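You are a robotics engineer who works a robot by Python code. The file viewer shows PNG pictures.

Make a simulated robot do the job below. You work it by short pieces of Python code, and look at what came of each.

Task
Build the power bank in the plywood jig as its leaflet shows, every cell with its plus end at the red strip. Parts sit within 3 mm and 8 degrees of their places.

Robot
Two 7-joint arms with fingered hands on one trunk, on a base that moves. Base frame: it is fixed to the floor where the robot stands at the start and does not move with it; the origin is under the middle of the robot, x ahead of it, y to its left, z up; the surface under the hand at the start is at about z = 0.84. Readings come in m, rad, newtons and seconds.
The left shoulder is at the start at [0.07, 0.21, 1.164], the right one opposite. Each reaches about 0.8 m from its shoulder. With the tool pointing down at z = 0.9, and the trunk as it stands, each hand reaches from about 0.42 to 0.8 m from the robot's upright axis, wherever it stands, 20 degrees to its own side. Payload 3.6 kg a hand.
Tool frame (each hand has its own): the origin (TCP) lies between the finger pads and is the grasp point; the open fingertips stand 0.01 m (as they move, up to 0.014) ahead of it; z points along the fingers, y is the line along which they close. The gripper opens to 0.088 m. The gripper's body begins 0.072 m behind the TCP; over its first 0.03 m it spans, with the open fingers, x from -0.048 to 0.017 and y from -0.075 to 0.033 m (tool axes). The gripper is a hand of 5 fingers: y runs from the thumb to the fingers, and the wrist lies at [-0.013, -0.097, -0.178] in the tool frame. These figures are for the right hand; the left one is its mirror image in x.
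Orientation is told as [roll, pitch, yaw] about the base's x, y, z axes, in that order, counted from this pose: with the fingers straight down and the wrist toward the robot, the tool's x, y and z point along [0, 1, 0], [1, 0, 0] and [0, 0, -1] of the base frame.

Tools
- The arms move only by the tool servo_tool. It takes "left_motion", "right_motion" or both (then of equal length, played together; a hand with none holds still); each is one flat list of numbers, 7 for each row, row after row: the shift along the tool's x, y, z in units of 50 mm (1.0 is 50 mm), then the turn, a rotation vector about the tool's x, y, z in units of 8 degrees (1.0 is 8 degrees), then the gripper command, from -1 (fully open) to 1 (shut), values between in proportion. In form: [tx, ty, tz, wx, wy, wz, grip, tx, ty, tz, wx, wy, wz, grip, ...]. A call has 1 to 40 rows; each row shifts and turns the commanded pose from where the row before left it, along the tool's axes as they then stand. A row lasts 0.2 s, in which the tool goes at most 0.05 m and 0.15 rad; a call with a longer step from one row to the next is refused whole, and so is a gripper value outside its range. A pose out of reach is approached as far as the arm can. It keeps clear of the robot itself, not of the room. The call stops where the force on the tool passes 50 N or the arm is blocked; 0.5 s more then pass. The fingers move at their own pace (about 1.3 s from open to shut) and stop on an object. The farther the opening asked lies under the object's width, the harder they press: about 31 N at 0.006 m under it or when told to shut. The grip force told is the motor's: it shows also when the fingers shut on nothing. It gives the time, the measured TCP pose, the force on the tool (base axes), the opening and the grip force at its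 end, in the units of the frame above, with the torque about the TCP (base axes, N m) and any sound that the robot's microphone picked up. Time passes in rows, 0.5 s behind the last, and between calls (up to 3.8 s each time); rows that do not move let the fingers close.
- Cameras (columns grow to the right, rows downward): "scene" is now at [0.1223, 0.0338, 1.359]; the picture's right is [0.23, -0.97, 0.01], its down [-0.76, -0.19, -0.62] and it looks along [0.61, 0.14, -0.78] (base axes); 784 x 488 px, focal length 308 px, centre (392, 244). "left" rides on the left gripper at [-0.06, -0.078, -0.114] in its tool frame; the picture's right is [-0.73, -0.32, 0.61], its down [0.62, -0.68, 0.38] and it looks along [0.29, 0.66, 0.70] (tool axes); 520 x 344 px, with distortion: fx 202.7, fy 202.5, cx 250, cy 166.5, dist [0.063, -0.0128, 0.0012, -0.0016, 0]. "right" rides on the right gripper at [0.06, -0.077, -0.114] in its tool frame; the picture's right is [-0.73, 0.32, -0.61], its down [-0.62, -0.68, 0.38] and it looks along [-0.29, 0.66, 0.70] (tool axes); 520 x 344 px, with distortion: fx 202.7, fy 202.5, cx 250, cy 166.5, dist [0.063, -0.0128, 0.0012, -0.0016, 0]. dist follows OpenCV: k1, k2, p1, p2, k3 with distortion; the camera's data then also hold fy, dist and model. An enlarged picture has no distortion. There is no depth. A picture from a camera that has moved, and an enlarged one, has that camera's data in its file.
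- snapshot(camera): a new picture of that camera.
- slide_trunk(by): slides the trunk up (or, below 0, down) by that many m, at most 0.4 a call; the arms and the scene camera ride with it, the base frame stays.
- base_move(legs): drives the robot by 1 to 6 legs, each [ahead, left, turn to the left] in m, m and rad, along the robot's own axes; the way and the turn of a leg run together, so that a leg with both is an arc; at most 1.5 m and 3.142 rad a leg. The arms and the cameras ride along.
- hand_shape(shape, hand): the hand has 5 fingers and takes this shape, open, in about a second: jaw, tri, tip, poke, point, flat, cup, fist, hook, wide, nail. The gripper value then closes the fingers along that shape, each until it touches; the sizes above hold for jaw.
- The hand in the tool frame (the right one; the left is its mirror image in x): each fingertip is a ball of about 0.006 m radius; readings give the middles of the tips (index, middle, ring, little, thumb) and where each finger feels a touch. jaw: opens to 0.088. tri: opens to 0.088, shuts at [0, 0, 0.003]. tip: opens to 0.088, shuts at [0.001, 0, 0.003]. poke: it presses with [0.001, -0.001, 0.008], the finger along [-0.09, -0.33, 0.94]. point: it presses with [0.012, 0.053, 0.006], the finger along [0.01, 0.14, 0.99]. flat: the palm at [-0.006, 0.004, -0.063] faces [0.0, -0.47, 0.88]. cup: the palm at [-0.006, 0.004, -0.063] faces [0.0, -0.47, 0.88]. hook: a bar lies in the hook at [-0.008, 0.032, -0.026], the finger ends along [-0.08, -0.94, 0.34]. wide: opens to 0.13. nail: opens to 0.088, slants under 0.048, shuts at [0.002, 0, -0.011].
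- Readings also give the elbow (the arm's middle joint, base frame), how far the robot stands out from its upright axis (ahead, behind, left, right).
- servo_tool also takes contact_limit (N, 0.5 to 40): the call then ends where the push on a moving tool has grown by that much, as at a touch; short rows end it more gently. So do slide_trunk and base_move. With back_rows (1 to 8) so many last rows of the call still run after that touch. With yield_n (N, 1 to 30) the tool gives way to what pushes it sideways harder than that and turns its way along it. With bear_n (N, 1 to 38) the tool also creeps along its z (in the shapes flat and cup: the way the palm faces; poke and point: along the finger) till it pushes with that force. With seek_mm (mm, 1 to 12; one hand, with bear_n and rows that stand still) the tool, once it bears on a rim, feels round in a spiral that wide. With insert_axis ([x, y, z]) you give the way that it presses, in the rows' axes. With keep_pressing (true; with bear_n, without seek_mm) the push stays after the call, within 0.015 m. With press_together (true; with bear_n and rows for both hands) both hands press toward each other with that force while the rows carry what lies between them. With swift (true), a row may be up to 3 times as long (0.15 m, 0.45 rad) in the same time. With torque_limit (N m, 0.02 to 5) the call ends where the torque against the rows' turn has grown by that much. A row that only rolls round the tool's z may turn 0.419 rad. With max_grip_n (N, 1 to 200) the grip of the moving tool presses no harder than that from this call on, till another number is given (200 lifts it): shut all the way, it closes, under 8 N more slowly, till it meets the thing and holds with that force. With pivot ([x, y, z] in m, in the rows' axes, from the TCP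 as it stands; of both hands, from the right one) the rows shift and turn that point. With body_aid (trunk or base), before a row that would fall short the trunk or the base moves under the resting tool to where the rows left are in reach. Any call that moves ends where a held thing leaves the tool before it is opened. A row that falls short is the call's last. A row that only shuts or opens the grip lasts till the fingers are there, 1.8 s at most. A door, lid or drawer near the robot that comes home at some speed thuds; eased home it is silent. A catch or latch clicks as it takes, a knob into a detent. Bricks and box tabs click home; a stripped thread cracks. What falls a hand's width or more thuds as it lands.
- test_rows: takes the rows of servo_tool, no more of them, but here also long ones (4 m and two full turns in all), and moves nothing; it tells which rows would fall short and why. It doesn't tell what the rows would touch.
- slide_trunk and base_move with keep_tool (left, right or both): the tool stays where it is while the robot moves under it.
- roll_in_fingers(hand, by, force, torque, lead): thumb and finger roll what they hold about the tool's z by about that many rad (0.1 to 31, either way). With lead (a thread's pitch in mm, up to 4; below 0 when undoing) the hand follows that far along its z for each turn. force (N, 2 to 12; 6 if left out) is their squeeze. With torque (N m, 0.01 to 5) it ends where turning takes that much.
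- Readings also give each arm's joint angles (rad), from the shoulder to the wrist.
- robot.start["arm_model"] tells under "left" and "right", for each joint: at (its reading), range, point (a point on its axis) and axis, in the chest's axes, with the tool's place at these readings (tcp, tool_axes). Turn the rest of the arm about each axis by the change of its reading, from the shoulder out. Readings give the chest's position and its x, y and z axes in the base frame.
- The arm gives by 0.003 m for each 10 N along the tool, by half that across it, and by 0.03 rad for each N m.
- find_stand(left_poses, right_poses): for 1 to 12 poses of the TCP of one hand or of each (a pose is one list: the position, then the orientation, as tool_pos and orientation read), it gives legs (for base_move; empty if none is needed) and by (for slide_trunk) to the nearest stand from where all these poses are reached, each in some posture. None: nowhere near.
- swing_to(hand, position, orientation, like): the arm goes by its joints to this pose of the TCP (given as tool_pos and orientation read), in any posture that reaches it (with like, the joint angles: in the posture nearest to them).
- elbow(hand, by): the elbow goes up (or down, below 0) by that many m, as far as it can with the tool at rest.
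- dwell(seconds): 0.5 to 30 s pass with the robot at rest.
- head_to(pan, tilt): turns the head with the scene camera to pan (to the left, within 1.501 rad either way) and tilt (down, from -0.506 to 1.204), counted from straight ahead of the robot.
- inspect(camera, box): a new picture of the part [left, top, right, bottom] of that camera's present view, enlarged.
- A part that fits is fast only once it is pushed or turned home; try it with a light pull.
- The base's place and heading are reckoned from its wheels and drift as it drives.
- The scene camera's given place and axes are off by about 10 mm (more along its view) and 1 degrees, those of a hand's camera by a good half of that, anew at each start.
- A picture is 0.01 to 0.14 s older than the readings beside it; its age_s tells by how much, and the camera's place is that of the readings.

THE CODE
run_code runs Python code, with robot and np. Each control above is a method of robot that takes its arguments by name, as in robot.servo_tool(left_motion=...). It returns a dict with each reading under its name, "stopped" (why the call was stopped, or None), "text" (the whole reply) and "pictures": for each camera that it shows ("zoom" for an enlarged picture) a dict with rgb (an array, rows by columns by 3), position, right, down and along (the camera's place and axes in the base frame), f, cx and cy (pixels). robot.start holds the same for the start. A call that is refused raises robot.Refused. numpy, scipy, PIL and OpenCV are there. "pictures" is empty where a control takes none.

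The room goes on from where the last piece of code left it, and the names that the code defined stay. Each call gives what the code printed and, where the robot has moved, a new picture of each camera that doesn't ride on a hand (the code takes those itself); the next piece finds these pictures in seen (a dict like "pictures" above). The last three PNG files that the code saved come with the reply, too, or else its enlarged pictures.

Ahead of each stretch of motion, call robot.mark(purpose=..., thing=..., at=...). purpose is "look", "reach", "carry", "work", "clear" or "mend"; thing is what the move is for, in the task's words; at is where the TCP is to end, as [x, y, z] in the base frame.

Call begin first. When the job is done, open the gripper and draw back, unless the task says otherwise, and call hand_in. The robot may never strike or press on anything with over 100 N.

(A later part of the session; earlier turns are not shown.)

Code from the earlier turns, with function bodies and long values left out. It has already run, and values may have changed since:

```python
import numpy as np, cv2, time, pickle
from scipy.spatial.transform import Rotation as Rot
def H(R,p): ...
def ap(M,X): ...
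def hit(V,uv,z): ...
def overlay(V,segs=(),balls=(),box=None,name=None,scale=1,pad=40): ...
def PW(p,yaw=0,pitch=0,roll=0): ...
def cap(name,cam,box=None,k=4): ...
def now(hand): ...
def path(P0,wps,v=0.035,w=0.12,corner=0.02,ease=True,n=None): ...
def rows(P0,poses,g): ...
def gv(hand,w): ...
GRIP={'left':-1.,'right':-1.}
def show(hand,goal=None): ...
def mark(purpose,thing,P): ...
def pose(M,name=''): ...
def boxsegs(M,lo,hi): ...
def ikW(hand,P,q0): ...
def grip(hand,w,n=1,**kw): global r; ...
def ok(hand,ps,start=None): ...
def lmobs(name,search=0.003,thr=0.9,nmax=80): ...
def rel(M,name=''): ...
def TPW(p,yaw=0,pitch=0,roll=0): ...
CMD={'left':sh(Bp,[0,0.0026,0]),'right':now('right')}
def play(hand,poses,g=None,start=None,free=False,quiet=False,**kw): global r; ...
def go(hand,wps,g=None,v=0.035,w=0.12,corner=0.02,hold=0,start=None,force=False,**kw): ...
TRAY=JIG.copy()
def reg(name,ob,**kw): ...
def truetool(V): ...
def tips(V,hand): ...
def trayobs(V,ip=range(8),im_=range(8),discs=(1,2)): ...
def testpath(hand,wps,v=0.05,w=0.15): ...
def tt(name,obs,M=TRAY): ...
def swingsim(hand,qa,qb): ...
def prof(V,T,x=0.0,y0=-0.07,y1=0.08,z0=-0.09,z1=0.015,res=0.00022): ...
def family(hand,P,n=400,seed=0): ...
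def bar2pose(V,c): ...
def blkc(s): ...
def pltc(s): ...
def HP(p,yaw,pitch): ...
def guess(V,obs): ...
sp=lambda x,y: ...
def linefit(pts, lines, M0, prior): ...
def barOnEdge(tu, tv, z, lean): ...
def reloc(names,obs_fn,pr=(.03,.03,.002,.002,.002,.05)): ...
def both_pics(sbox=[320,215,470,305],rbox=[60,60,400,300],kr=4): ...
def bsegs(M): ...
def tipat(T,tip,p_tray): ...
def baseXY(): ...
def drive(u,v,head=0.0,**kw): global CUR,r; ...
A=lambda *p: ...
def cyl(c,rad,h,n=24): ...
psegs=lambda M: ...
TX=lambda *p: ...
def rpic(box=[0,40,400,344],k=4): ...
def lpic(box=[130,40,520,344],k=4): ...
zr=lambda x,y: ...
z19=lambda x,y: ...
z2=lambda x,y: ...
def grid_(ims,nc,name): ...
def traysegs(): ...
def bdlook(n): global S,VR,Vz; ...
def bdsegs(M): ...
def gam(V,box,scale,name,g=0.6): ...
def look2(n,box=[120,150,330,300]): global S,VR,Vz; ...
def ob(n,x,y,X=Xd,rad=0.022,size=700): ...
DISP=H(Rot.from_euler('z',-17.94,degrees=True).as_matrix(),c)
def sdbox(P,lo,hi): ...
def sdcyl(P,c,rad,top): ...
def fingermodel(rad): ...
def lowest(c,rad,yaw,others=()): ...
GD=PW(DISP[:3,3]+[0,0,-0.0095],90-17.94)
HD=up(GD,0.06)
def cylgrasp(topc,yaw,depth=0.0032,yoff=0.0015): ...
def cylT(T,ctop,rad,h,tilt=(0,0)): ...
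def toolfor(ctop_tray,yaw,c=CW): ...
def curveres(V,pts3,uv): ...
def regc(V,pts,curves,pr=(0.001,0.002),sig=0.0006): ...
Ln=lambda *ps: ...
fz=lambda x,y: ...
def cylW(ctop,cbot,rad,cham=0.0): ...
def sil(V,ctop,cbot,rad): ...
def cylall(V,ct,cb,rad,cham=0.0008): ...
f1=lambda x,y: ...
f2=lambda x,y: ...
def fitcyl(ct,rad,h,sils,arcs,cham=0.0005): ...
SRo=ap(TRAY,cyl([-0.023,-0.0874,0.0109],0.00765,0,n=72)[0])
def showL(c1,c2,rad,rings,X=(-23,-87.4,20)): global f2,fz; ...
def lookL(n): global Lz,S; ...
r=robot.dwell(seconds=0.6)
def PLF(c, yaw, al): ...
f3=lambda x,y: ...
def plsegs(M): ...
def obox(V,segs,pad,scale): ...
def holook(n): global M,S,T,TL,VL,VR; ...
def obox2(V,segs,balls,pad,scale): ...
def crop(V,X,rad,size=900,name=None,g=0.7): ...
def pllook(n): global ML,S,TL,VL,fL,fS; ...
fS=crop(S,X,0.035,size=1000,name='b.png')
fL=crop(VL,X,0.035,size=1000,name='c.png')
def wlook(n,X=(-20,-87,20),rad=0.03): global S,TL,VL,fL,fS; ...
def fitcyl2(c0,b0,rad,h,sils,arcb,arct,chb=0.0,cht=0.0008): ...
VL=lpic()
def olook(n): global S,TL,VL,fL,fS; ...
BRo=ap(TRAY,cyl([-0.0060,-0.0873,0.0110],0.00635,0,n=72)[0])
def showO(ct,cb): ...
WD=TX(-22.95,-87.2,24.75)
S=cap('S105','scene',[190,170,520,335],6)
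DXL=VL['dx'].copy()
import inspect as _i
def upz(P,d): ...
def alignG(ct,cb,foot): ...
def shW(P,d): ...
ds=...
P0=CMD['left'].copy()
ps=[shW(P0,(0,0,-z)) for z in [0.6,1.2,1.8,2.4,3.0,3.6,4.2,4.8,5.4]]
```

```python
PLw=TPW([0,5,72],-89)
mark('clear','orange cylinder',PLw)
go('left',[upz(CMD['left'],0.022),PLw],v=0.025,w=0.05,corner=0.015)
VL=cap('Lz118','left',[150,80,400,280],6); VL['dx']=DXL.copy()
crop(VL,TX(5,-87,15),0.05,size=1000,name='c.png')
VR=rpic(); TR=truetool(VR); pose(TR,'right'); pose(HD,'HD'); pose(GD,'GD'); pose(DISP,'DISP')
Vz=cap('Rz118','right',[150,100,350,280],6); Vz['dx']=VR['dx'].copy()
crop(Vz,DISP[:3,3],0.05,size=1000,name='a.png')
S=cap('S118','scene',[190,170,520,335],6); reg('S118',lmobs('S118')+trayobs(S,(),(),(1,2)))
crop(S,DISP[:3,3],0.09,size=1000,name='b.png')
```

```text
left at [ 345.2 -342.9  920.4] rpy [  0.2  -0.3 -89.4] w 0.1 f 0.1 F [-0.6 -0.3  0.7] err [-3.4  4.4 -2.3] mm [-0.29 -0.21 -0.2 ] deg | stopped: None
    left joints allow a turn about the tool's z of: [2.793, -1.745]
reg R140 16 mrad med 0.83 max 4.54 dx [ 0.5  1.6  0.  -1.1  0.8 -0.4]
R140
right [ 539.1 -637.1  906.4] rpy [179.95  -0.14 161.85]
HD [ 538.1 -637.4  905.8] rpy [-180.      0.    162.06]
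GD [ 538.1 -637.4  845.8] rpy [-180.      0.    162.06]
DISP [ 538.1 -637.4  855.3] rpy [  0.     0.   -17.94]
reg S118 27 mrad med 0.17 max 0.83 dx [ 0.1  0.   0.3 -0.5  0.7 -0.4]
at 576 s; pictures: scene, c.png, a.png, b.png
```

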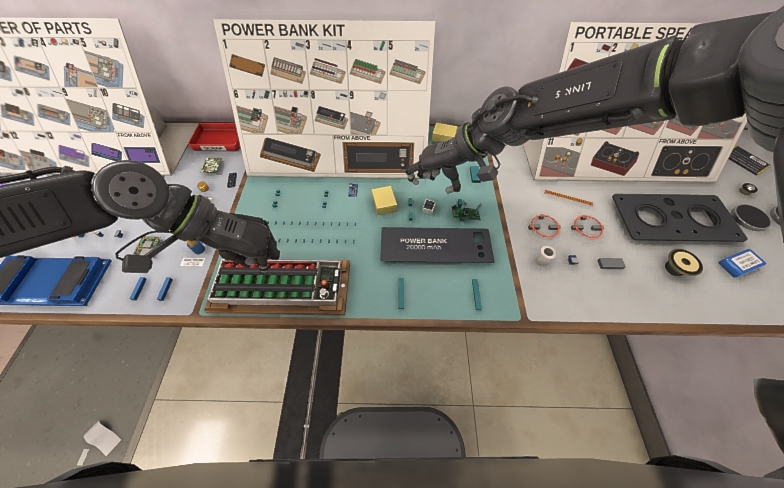

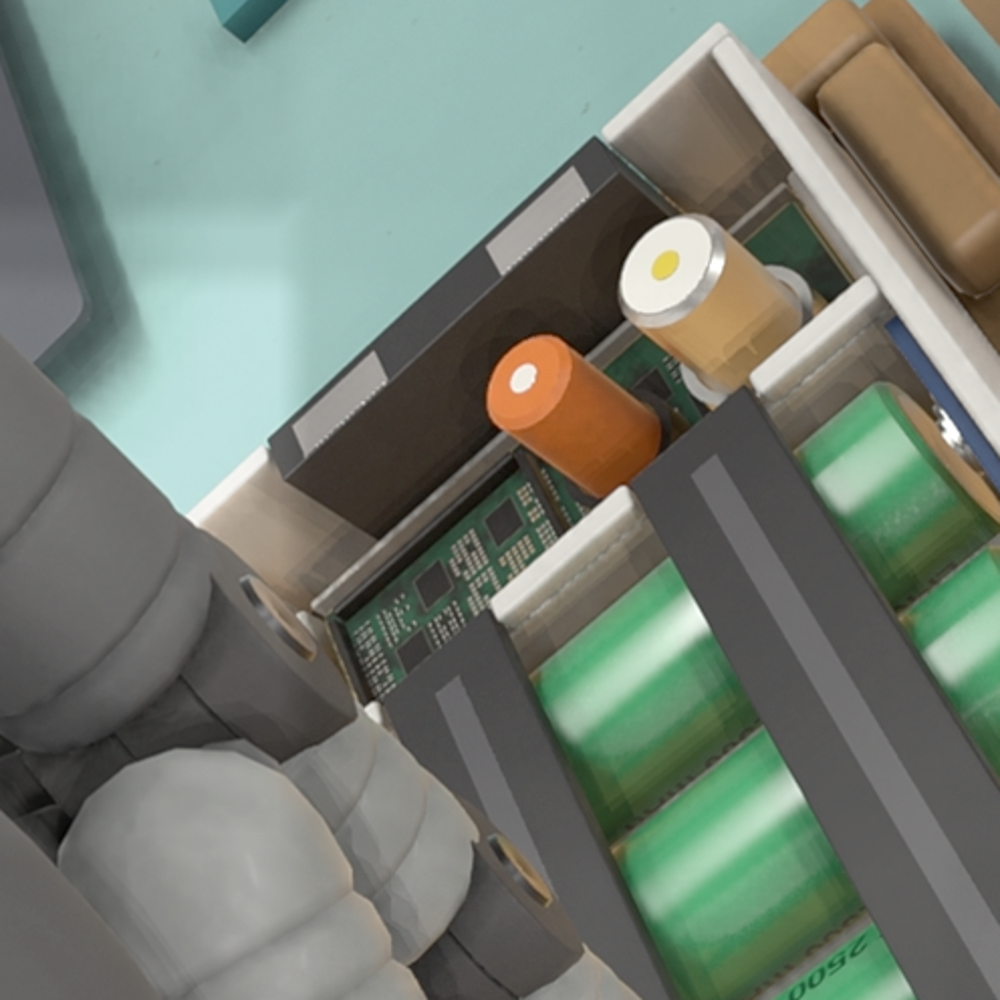

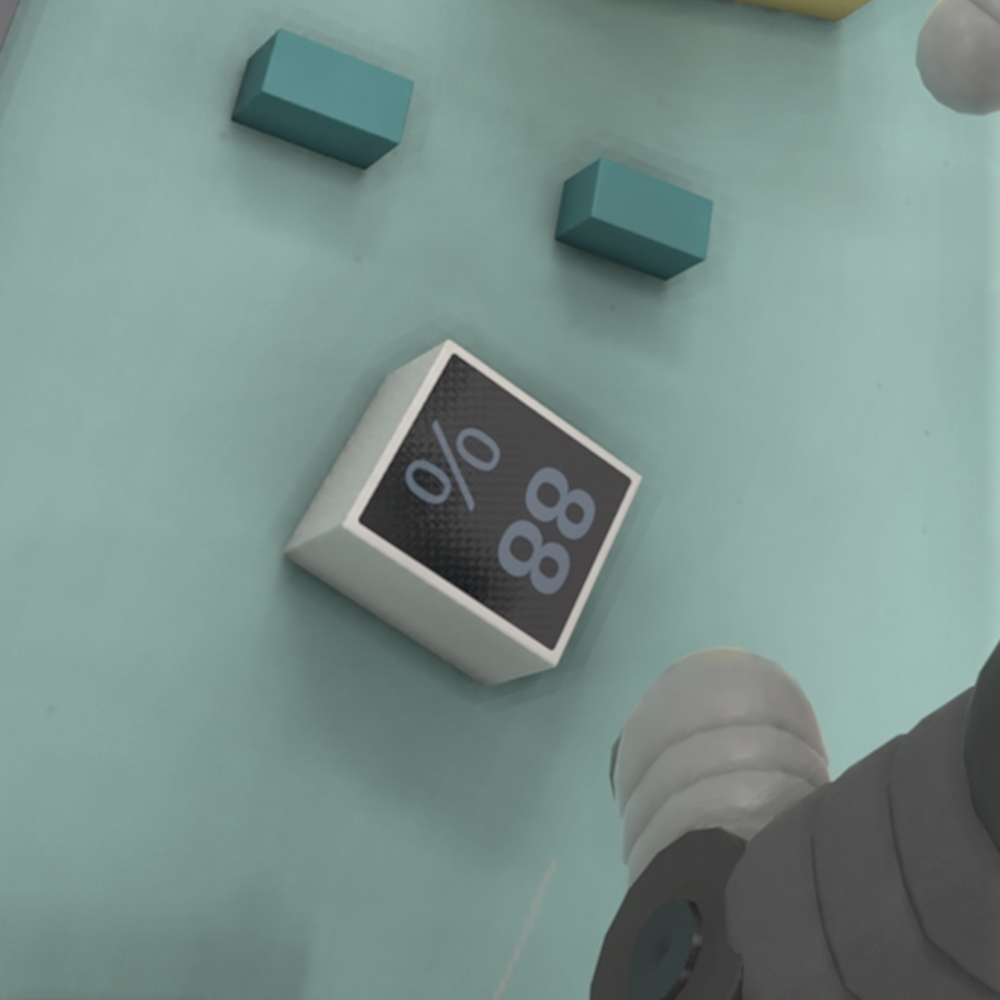

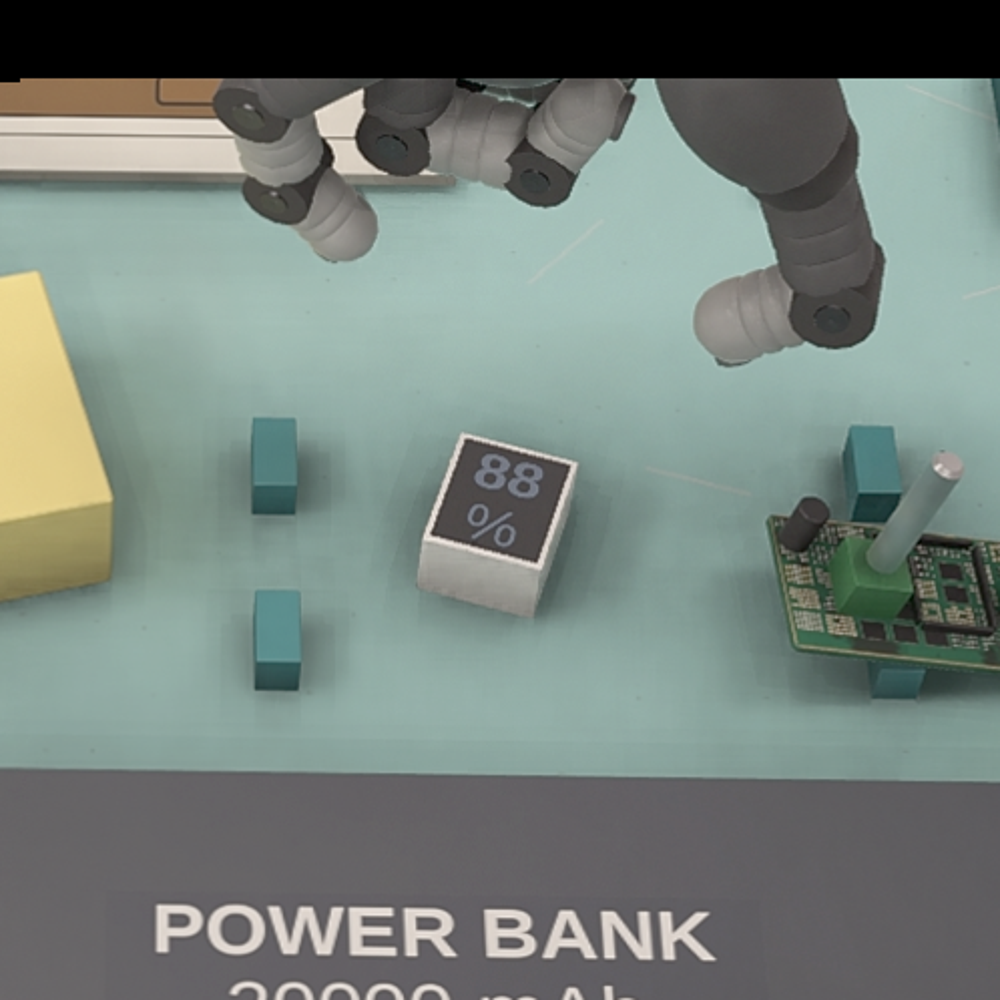

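```python
CMD['right']=TR.copy()
BAYh=TPW([18,-87.4,55],90); BAYl=TPW([18,-87.4,18],90)
testpath('right',[GD,upz(GD,0.07),BAYh,BAYl])
print(r['right_joint angles'], robot.start['arm_model']['right'].keys() if isinstance(robot.start['arm_model']['right'],dict) else '')
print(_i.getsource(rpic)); 
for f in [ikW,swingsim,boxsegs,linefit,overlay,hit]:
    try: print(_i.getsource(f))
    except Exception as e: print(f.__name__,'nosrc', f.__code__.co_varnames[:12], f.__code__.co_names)
```

```text
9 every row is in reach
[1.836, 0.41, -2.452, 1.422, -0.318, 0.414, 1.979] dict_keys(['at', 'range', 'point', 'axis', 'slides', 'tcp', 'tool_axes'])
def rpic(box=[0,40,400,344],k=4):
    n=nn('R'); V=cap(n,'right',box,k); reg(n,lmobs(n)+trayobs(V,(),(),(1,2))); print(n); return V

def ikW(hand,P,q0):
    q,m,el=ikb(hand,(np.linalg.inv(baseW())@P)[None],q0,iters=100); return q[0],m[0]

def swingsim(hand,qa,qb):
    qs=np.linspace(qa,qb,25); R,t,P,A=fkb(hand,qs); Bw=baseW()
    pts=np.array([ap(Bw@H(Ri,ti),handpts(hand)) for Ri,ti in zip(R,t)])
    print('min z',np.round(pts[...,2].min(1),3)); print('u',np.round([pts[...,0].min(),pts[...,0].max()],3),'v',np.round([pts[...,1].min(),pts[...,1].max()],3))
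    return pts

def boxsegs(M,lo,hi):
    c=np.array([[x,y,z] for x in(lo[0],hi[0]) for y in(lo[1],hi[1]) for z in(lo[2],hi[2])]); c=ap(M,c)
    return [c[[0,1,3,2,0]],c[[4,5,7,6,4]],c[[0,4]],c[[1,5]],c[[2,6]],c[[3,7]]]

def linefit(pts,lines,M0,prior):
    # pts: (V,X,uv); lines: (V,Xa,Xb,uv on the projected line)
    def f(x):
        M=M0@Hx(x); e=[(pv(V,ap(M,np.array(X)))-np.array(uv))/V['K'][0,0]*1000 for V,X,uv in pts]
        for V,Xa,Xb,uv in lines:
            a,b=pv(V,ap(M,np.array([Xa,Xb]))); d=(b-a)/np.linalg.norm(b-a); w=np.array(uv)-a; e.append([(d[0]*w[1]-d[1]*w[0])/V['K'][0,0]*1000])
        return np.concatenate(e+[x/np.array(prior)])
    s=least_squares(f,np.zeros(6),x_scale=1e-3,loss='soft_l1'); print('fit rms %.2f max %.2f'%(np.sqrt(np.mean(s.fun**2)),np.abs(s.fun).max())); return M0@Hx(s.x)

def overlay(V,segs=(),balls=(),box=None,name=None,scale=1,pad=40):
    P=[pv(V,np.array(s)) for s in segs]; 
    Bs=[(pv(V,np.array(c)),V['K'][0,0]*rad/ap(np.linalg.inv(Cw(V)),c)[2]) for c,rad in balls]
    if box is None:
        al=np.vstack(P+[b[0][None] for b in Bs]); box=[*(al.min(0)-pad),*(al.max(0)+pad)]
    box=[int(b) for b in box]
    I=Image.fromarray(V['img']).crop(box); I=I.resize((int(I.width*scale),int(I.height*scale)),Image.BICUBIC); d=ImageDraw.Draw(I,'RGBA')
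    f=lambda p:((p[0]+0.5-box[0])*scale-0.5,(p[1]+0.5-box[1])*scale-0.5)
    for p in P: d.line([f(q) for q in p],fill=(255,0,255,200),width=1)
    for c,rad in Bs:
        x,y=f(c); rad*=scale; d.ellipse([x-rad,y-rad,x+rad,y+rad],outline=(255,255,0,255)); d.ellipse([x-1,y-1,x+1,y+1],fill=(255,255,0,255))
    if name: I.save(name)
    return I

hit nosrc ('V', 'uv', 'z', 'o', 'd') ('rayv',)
at 576 s; pictures: scene
```

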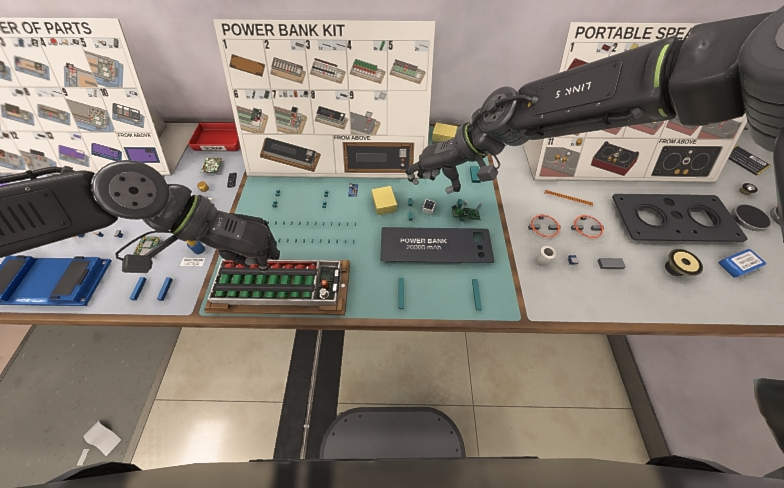

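```python
DS=np.array([0.0257,0.0217,0.0143])
def dsegs(M): return boxsegs(M,[-DS[0]/2,-DS[1]/2,-DS[2]],[DS[0]/2,DS[1]/2,0])
overlay(Vz,segs=dsegs(DISP),scale=3,name='a.png')
S2=cap('S118z','scene',[290,240,370,315],6); S2['dx']=S['dx'].copy()
SO=TRAY@H(np.eye(3),np.array([0.018,-0.0874,0.009]))
overlay(S2,segs=boxsegs(SO,[-0.0129,-0.0112,-0.0026],[0.0129,0.0112,0])+[SRo,BRo],scale=6,name='b.png',pad=25)
overlay(VL,segs=boxsegs(SO,[-0.0129,-0.0112,-0.0026],[0.0129,0.0112,0])+[SRo,BRo],scale=3,name='c.png',pad=25)
```

```text
at 576 s; pictures: a.png, b.png, c.png
```

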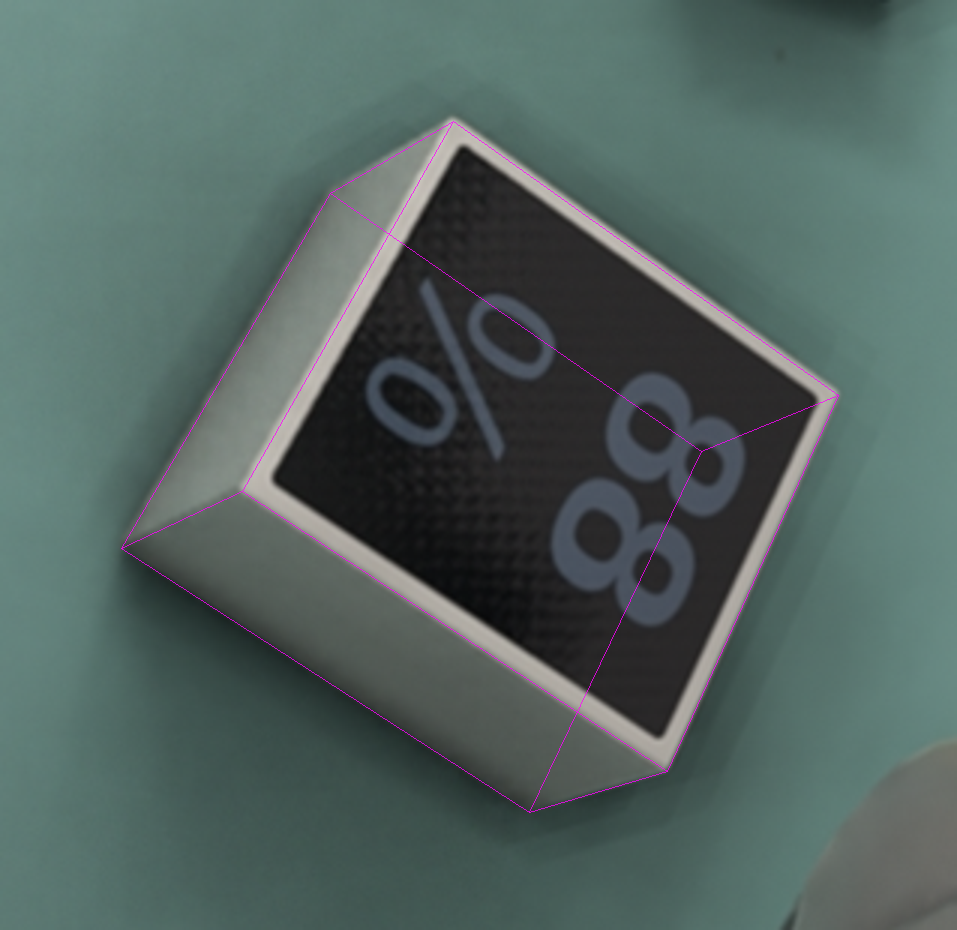

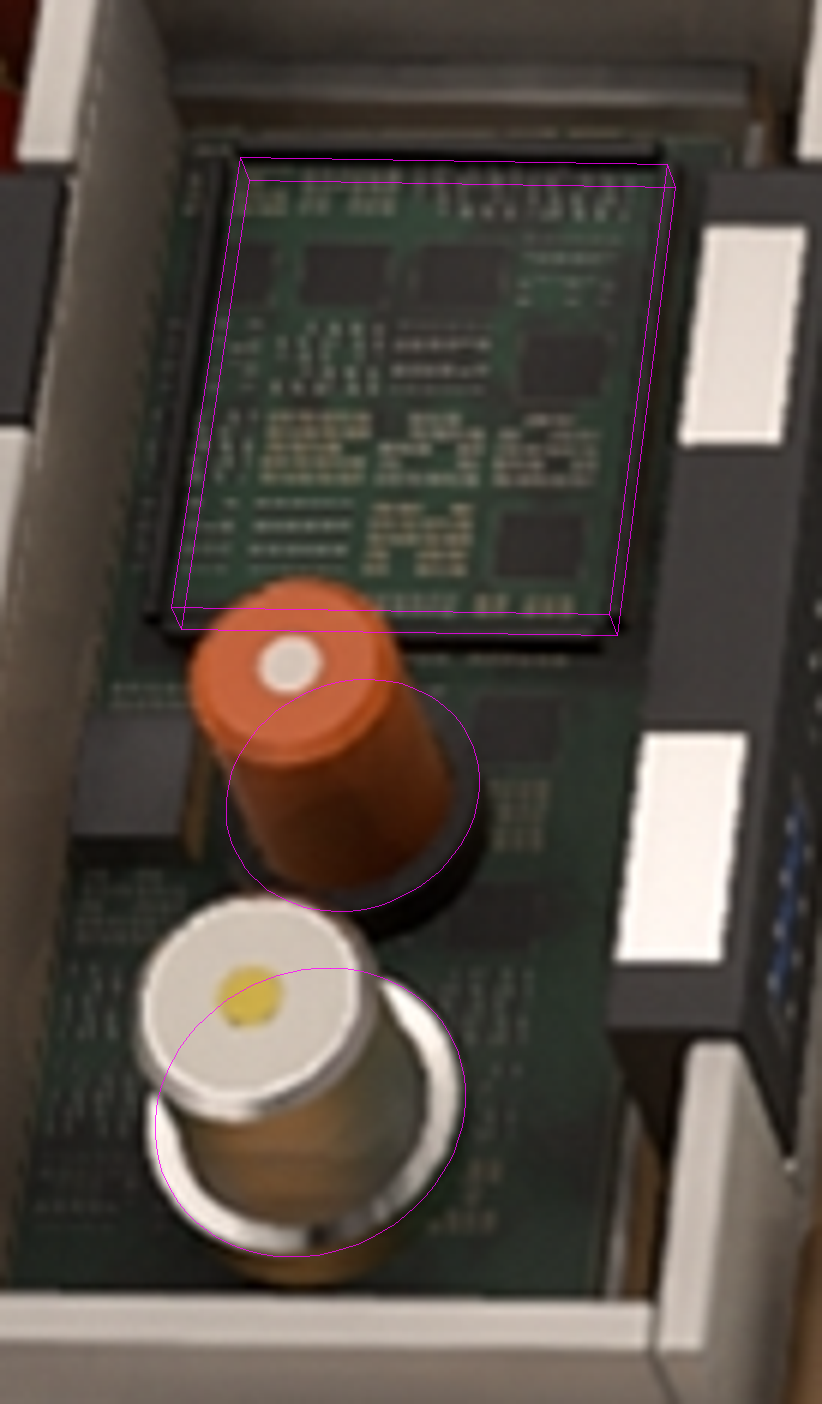

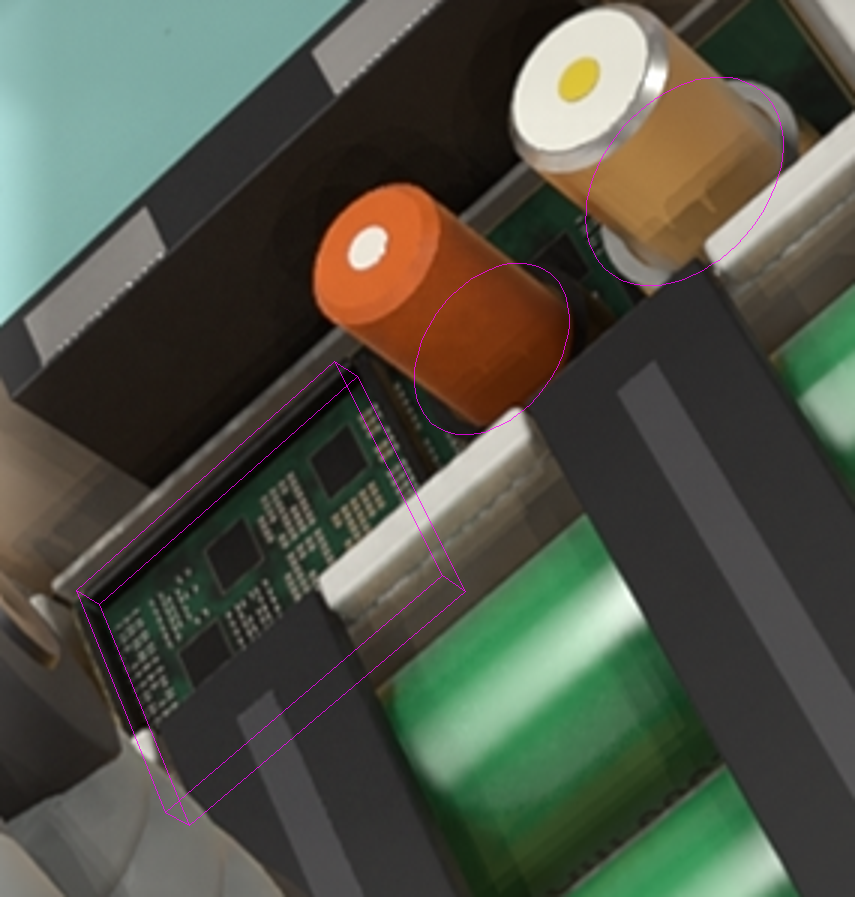

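```python
GD=DISP@H(np.eye(3),np.array([0,0,-0.0103]))@np.linalg.inv(H(np.eye(3),np.zeros(3))); 
GD=PW(GD[:3,3],72.06); pose(GD,'GD')
mark('reach','display',GD)
go('right',[upz(GD,0.012)],g=gv('right',0.029),v=0.012,w=0.05)
print(r['right_fingertips'])
VR=rpic(); TR=truetool(VR); pose(TR,'right')
Vz=cap('Rz119','right',[150,100,350,280],6); Vz['dx']=VR['dx'].copy()
print('tips in display',np.round(ap(np.linalg.inv(DISP),tips(VR,'right'))*1000,1)[[0,4]].tolist())
overlay(Vz,segs=dsegs(DISP),balls=[(t,0.006) for t in tips(VR,'right')[[0,4]]],scale=1.8,name='a.png')
S=cap('S119','scene',[190,170,520,335],6); reg('S119',lmobs('S119')+trayobs(S,(),(),(1,2)))
overlay(S,segs=dsegs(DISP),balls=[(t,0.006) for t in tips(VR,'right')[[0,4]]],scale=2.5,pad=120,name='b.png')
```

```text
GD [ 538.1 -637.4  845. ] rpy [-180.      0.    162.06]
right at [ 538.2 -635.5  855.7] rpy [ 0.1 -0.  71.9] w 29.5 f 0.2 F [-0.2  0.4  0.3] err [ 0.   1.8 -1.4] mm [ 0.03  0.07 -0.12] deg | stopped: None
    right joints allow a turn about the tool's z of: [0.175, -0.873]
[[0.0012, 0.0214, -0.0111], [-0.0084, -0.004, -0.0393], [-0.0207, -0.0062, -0.0461], [-0.0315, -0.007, -0.0517], [0.0016, -0.0208, -0.0113]]
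reg R141 41 mrad med 0.59 max 6.27 dx [ 0.5  1.  -0.4  0.5 -0.7 -1.5]
R141
right [ 539.1 -637.   856.3] rpy [179.94  -0.09 161.86]
tips in display [[-0.3, 22.0, 12.2], [-0.9, -20.2, 12.3]]
reg S119 24 mrad med 0.16 max 0.50 dx [ 0.1 -0.1  0.3 -0.6  0.7 -0.4]
at 577 s; pictures: scene, a.png, b.png
```

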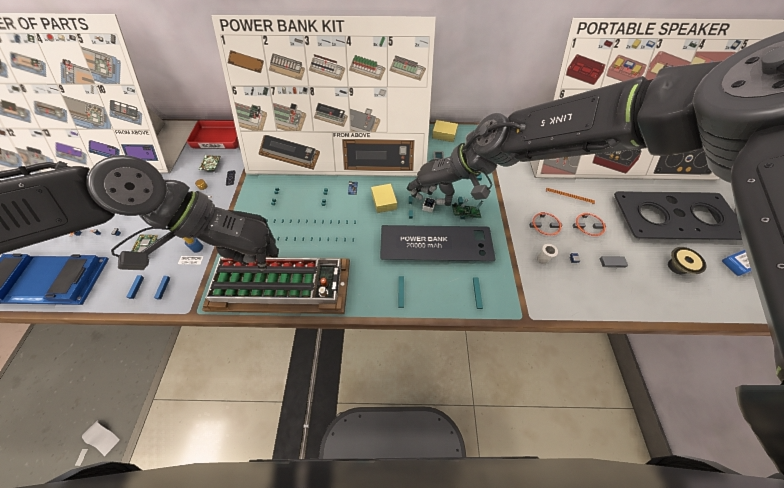

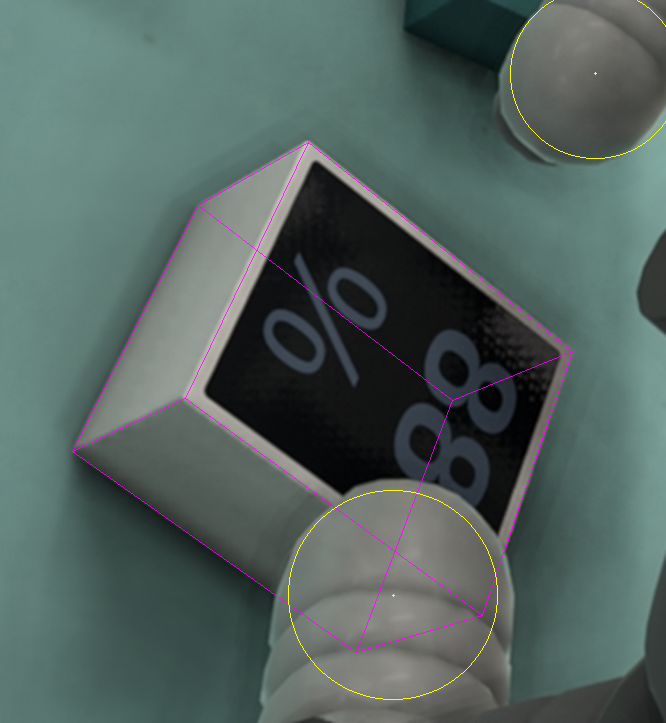

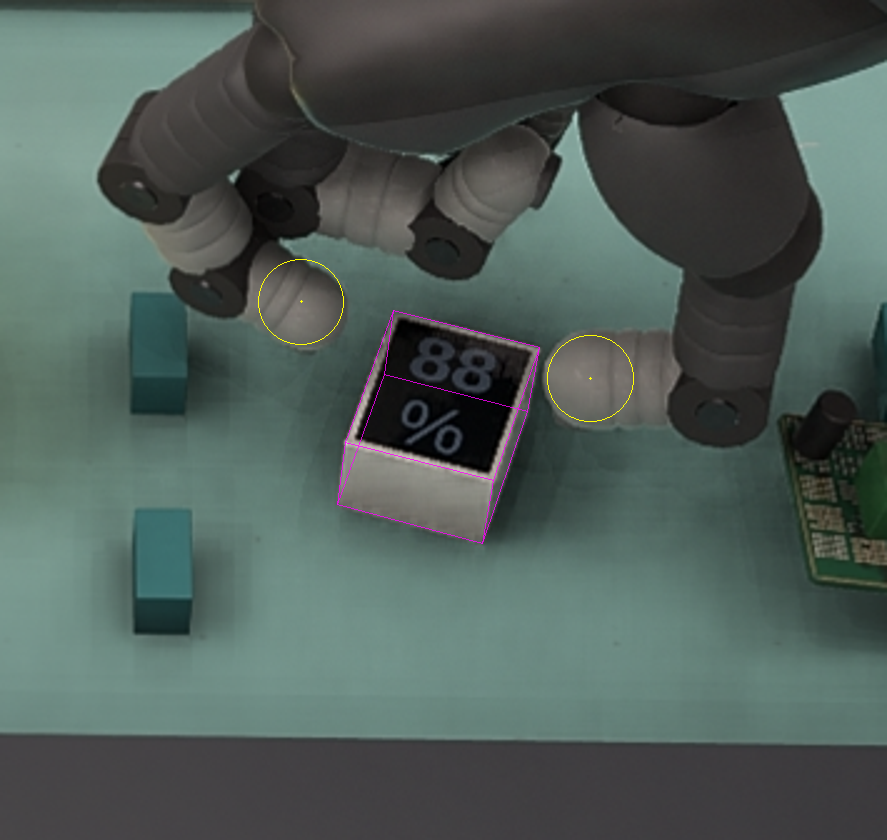

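```python
CMD['right']=TR.copy()
Pg=TR.copy(); Pg[:3,3]+=DISP[:3,:3]@np.array([0.0006,-0.0009,-0.0119])
go('right',[Pg],v=0.005,contact_limit=3)
grip('right',None,max_grip_n=5)
VR=rpic(); TR=truetool(VR); pose(TR,'right')
Vz=cap('Rz120','right',[150,100,350,280],6); Vz['dx']=VR['dx'].copy()
print('tips in display',np.round(ap(np.linalg.inv(DISP),tips(VR,'right'))*1000,1)[[0,4]].tolist())
overlay(Vz,segs=dsegs(DISP),balls=[(t,0.006) for t in tips(VR,'right')[[0,4]]],scale=1.8,name='a.png')
S=cap('S120','scene',[190,170,520,335],6); reg('S120',lmobs('S120')+trayobs(S,(),(),(1,2)))
overlay(S,segs=dsegs(DISP),balls=[(t,0.006) for t in tips(VR,'right')[[0,4]]],scale=2.5,pad=120,name='b.png')
```

```text
right at [ 536.4 -637.6  844.2] rpy [ 0.1 -0.  71.9] w 29.5 f 0.0 F [-0.   0.   0.1] err [-3.   0.5 -0.3] mm [-0.05  0.    0.07] deg | stopped: None
    right joints allow a turn about the tool's z of: [0.175, -0.873]
right at [ 536.1 -637.5  844.3] rpy [ 0.1 -0.  71.9] w 17.7 f 5.3 F [-0.9  0.2  0.3] | stopped: None
    right_touch: [[0.0012, 0.0112, -0.0099], -, -, -, [0.0015, -0.0119, -0.0104]]
    right joints allow a turn about the tool's z of: [0.175, -0.873]
    tips [[2.2, 13.5, -9.6], [-7.2, -2.9, -45.3], [-21.5, -6.2, -51.2], [-30.3, -7.2, -55.8], [1.8, -16.5, -12.3]]
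reg R142 30 mrad med 0.57 max 6.43 dx [-0.3  1.  -0.8 -1.2 -0.9 -0. ]
R142
right [ 538.2 -638.3  844.2] rpy [179.95  -0.16 161.82]
tips in display [[-1.8, 12.7, -1.5], [-1.5, -17.4, 1.2]]
reg S120 24 mrad med 0.18 max 0.53 dx [ 0.1  0.   0.3 -0.5  0.7 -0.3]
at 580 s; pictures: scene, a.png, b.png
```

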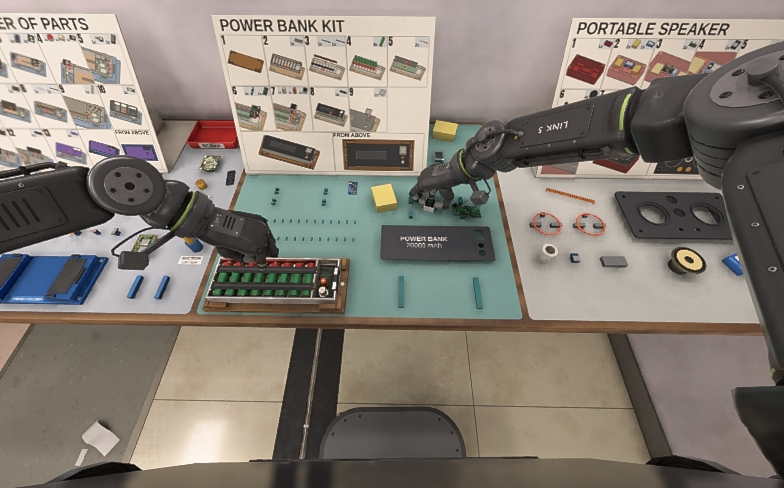

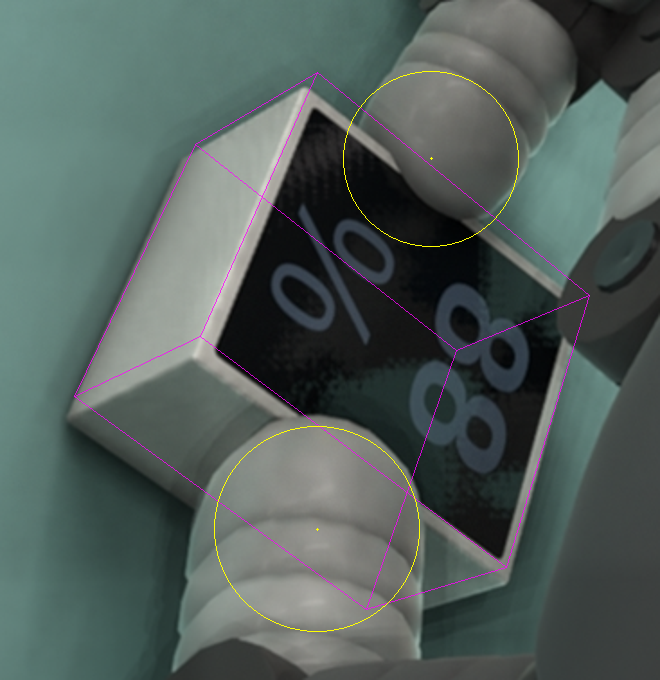

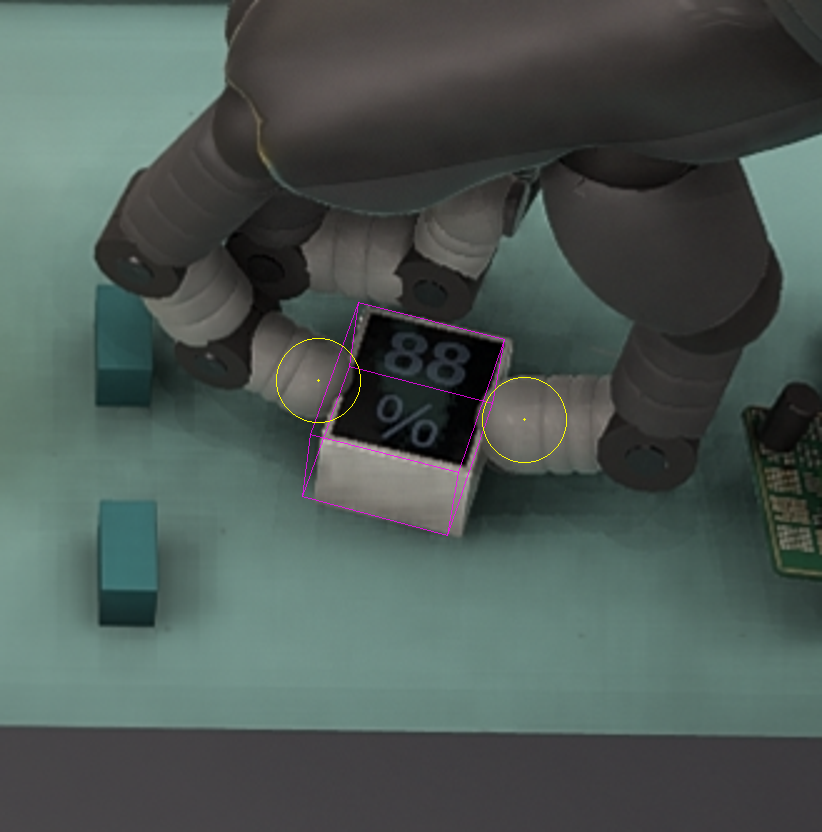

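```python
CMD['right']=TR.copy()
mark('carry','display',TPW([18,-87.4,18],90))
P0=TR.copy()
play('right',[upz(P0,z/1000) for z in [1,3,6,10,15,20,24,26]])
print(r['right_fingertips'])
VR=rpic(); TR=truetool(VR); pose(TR,'right')
Vz=cap('Rz121','right',[150,100,350,280],6); Vz['dx']=VR['dx'].copy()
fR=crop(Vz,TR[:3,3]+[0,0,0.006],0.028,size=1000,name='a.png')
S=cap('S121','scene',[190,170,520,335],6); reg('S121',lmobs('S121')+trayobs(S,(),(),(1,2)))
fS=crop(S,TR[:3,3]+[0,0,0.006],0.035,size=1000,name='b.png')
```

```text
right at [ 537.3 -636.9  870.3] rpy [ 0.1 -0.  71.8] w 17.6 f 4.6 F [-0.7 -0.4  0.4] err [-0.9  1.4  0.1] mm [-0.06 -0.07  0.  ] deg | stopped: None
    right_touch: [[0.0019, 0.0101, -0.0102], -, -, -, [0.0028, -0.0118, -0.0107]]
    right joints allow a turn about the tool's z of: [0.175, -0.873]
[[0.0022, 0.0135, -0.0096], [-0.0063, -0.002, -0.0486], [-0.0209, -0.0051, -0.0533], [-0.0309, -0.0063, -0.0576], [0.0017, -0.0163, -0.0106]]
reg R143 50 mrad med 0.48 max 3.96 dx [-0.7 -0.2 -0.1  1.5  1.3  0. ]
R143
right [ 538.5 -639.   870.4] rpy [-179.99   -0.13  161.78]
reg S121 24 mrad med 0.16 max 0.58 dx [ 0.1 -0.   0.3 -0.6  0.7 -0.3]
at 582 s; pictures: scene, a.png, b.png
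```

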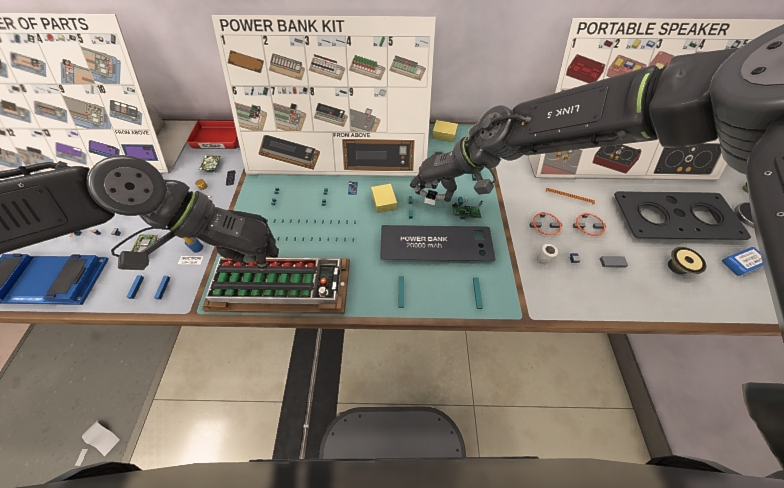

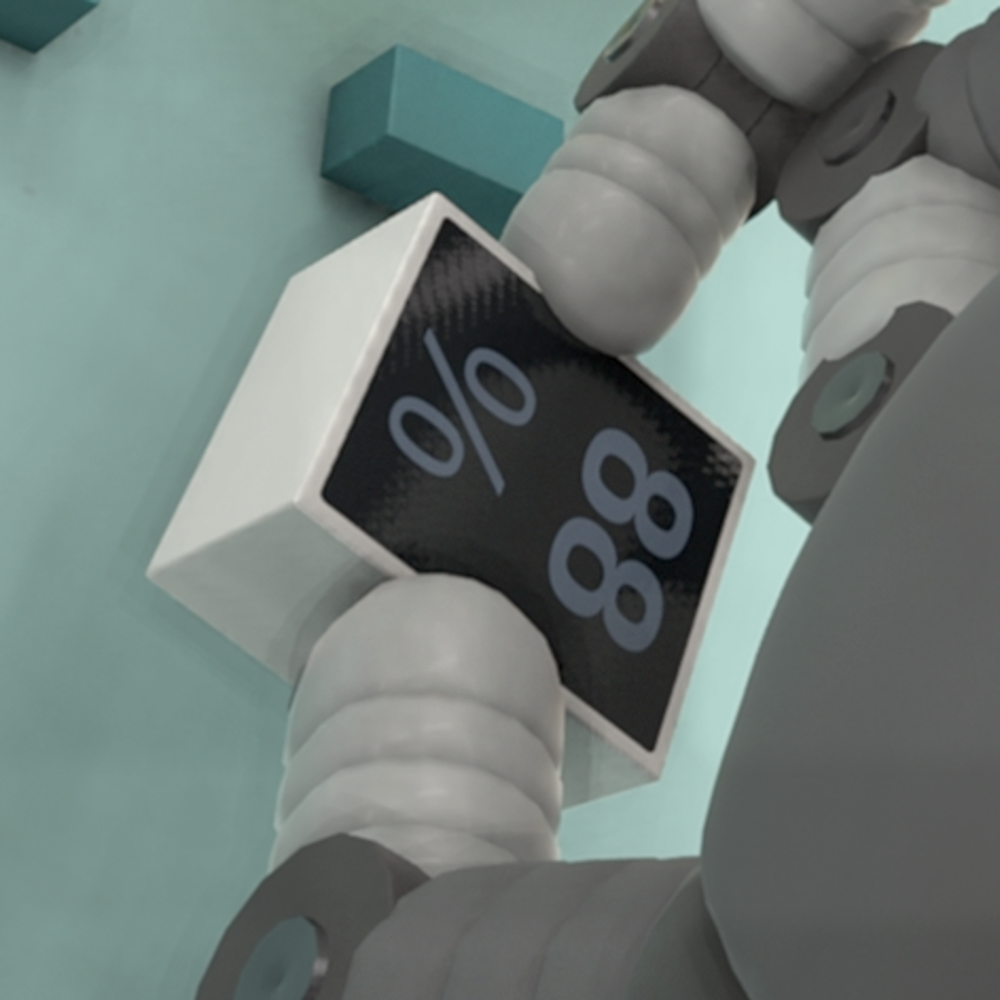

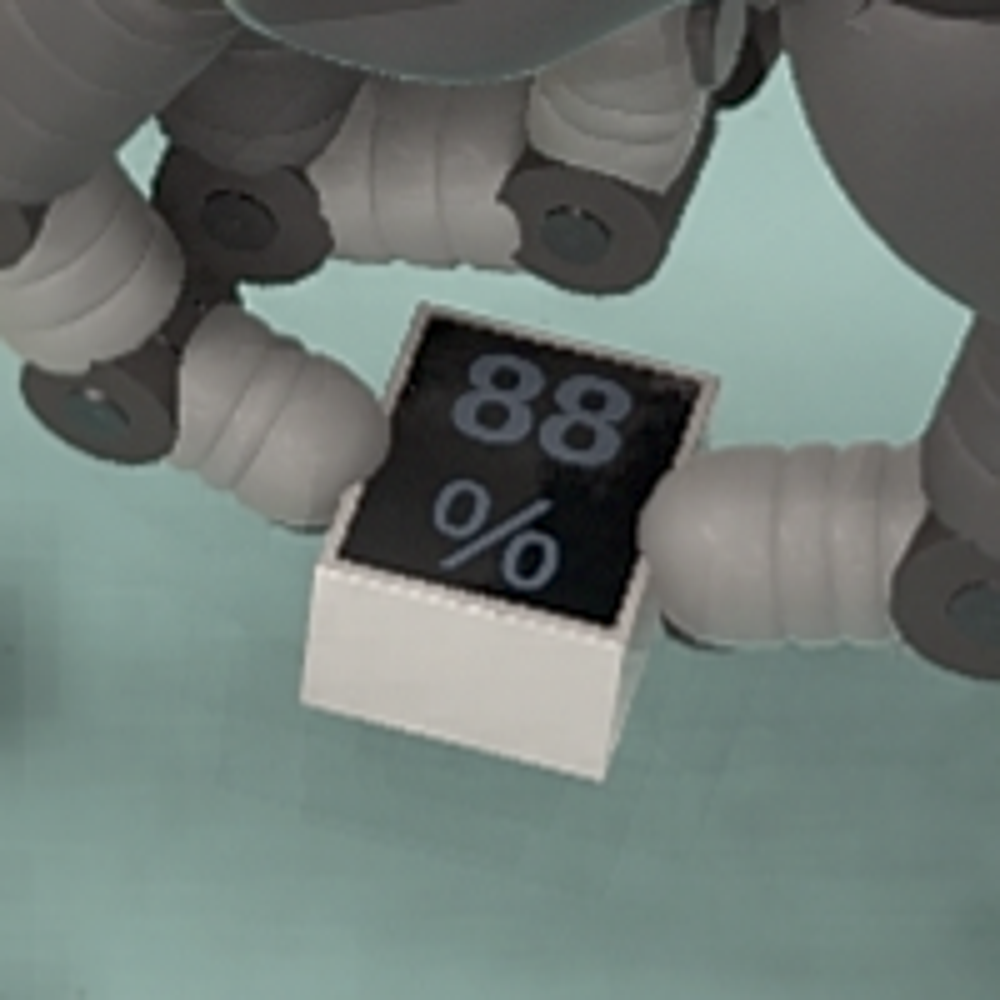

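```python
hx,hy,hz=DS[0]/2,DS[1]/2,DS[2]
def dpts(V,f,d):
    K={'nl':(-hx,hy,0),'fl':(hx,hy,0),'fr':(hx,-hy,0),'nr':(-hx,-hy,0),'nrb':(-hx,-hy,-hz),'nlb':(-hx,hy,-hz),'frb':(hx,-hy,-hz),'flb':(hx,hy,-hz)}
    return [(V,K[k],f(*v)) for k,v in d.items()]
pR=dpts(Vz,fR,dict(nl=(437,193),fl=(755,460),fr=(659,779),nr=(297,501),nrb=(147,574),nlb=(291,277)))
pS=dpts(S,fS,dict(fl=(420,300),fr=(720,375),nr=(626,642),nl=(319,563),nlb=(301,699),nrb=(603,781)))
Md=linefit(pR+pS,[],upz(DISP,0.025),[0.01]*3+[0.3]*3); pose(Md,'display')
Md1=linefit(pR,[],upz(DISP,0.025),[0.01]*3+[0.3]*3); pose(Md1,'display R only')
DH=np.linalg.inv(TR)@Md; pose(DH,'in hand')
def dtool(p,yaw=0): return TRAY@H(Rot.from_euler('z',yaw,degrees=True).as_matrix(),np.array(p)/1000)@np.linalg.inv(DH)
Ph=dtool([18.2,-87.3,46]); rel(Ph,'hover')
CMD['right']=TR.copy()
wps=[upz(TR,0.018),upz(Ph,0.015),Ph]
testpath('right',wps+[dtool([18.2,-87.3,28])])
```

```text
fit rms 0.24 max 0.55
display [ 537.7 -639.3  881.4] rpy [ -0.99   0.37 -18.59]
fit rms 0.20 max 0.39
display R only [ 537.8 -639.2  881.2] rpy [ -0.96   0.32 -18.59]
in hand [  0.7  -0.5 -11. ] rpy [ 179.02   -0.24 -179.63]
hover in tray [ 18.9 -86.6  35.1] rpy [ 179.02    0.25 -179.64]
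7 every row is in reach
at 582 s; pictures: scene
```

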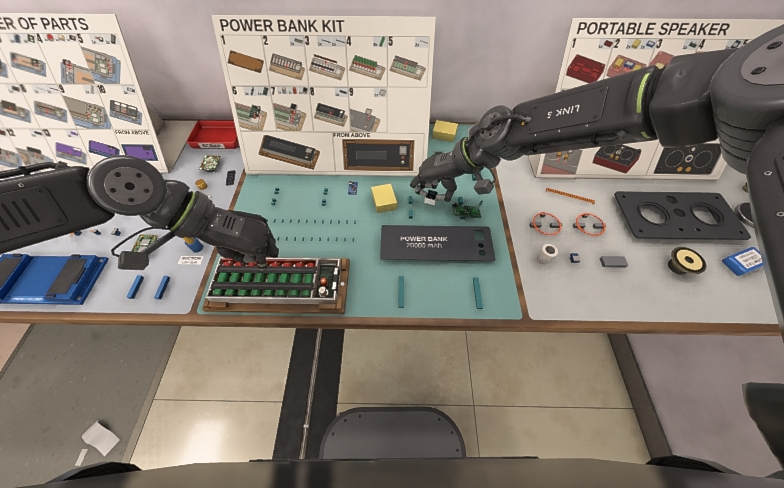

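```python
def go2(wl,wr,gl=None,gr=None,v=0.035,w=0.12,corner=0.02,hold=0,**kw):
    global r
    pl=path(CMD['left'],wl,v,w,corner); pr=path(CMD['right'],wr,v,w,corner); n=max(len(pl),len(pr))
    pl=path(CMD['left'],wl,v,w,corner,n=n); pr=path(CMD['right'],wr,v,w,corner,n=n)
    pl+=[pl[-1]]*hold; pr+=[pr[-1]]*hold
    if not(ok('left',pl,CMD['left']) and ok('right',pr,CMD['right'])): raise RuntimeError('short')
    gl=GRIP['left'] if gl is None else gl; gr=GRIP['right'] if gr is None else gr
    r=robot.servo_tool(left_motion=rows(CMD['left'],pl,gl),right_motion=rows(CMD['right'],pr,gr),**kw)
    GRIP['left']=float(np.ravel(gl)[-1]); GRIP['right']=float(np.ravel(gr)[-1]); show('left',pl[-1]); show('right',pr[-1])
    if r['stopped']: CMD['left']=now('left'); CMD['right']=now('right')
    else: CMD['left']=pl[-1]; CMD['right']=pr[-1]
go2([TPW([0,35,75],-89)],wps,v=0.022,w=0.05,corner=0.02)
print(r['right_fingertips'],r['right_joint angles'])
def dlook(n,X=(18,-87,30),rad=0.032):
    global VR,Vz,S,TR,fR,fS,VL,fL
    VR=rpic(); TR=truetool(VR); rel(TR,'tool')
    Vz=cap('Rz%d'%n,'right',[150,100,350,280],6); Vz['dx']=VR['dx'].copy()
    S=cap('S%d'%n,'scene',[190,170,520,335],6); reg('S%d'%n,lmobs('S%d'%n)+trayobs(S,(),(),(1,2)))
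    S2=cap('S%dz'%n,'scene',[280,225,400,320],6); S2['dx']=S['dx'].copy(); S=S2
    VL=cap('Lz%d'%n,'left',[170,90,380,260],6); VL['dx']=DXL.copy()
    fR=crop(Vz,TX(*X),rad+0.008,size=1000,name='a.png'); fS=crop(S,TX(X[0]-12,X[1],X[2]),rad+0.012,size=1000,name='b.png'); fL=crop(VL,TX(X[0]-12,X[1],X[2]),rad+0.012,size=1000,name='c.png')
dlook(122)
```

```text
left at [ 347.1 -313.1  923.7] rpy [  0.2  -0.2 -89.4] w 0.1 f 0.1 F [ 0.1 -0.  -0.2] err [-1.5  4.1 -2. ] mm [-0.17 -0.21 -0.2 ] deg | stopped: None
    right_touch: [[0.0009, 0.0103, -0.0091], -, -, -, [0.0006, -0.0117, -0.0109]]
    left joints allow a turn about the tool's z of: [2.618, -1.571]
    right joints allow a turn about the tool's z of: [0.524, -1.571]
right at [ 364.7 -437.6  885.4] rpy [-0.3 -0.9 90.4] w 17.2 f 4.7 F [ 0.1  0.4 -0.5] err [-2.5  1.3 -0.3] mm [-0.07 -0.02  0.23] deg | stopped: None
    right_touch: [[0.0009, 0.0103, -0.0091], -, -, -, [0.0006, -0.0117, -0.0109]]
    left joints allow a turn about the tool's z of: [2.618, -1.571]
    right joints allow a turn about the tool's z of: [0.524, -1.571]
[[0.0022, 0.0135, -0.0096], [-0.0063, -0.002, -0.0486], [-0.0209, -0.0042, -0.0542], [-0.0314, -0.005, -0.0584], [0.0014, -0.0164, -0.011]] [1.916, -0.065, -2.424, 1.74, -0.347, 0.049, 2.197]
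reg R144 2 mrad med 14.84 max 14.84 dx [-0.5  0.4 -0.3 -0.4 -0.5  0. ]
R144
tool in tray [ 18.8 -84.8  35.4] rpy [ 179.13    0.14 -179.42]
reg S122 16 mrad med 0.35 max 0.80 dx [ 0.6 -0.1  0.4 -0.5  0.3 -0.8]
at 586 s; pictures: scene, a.png, b.png, c.png
```

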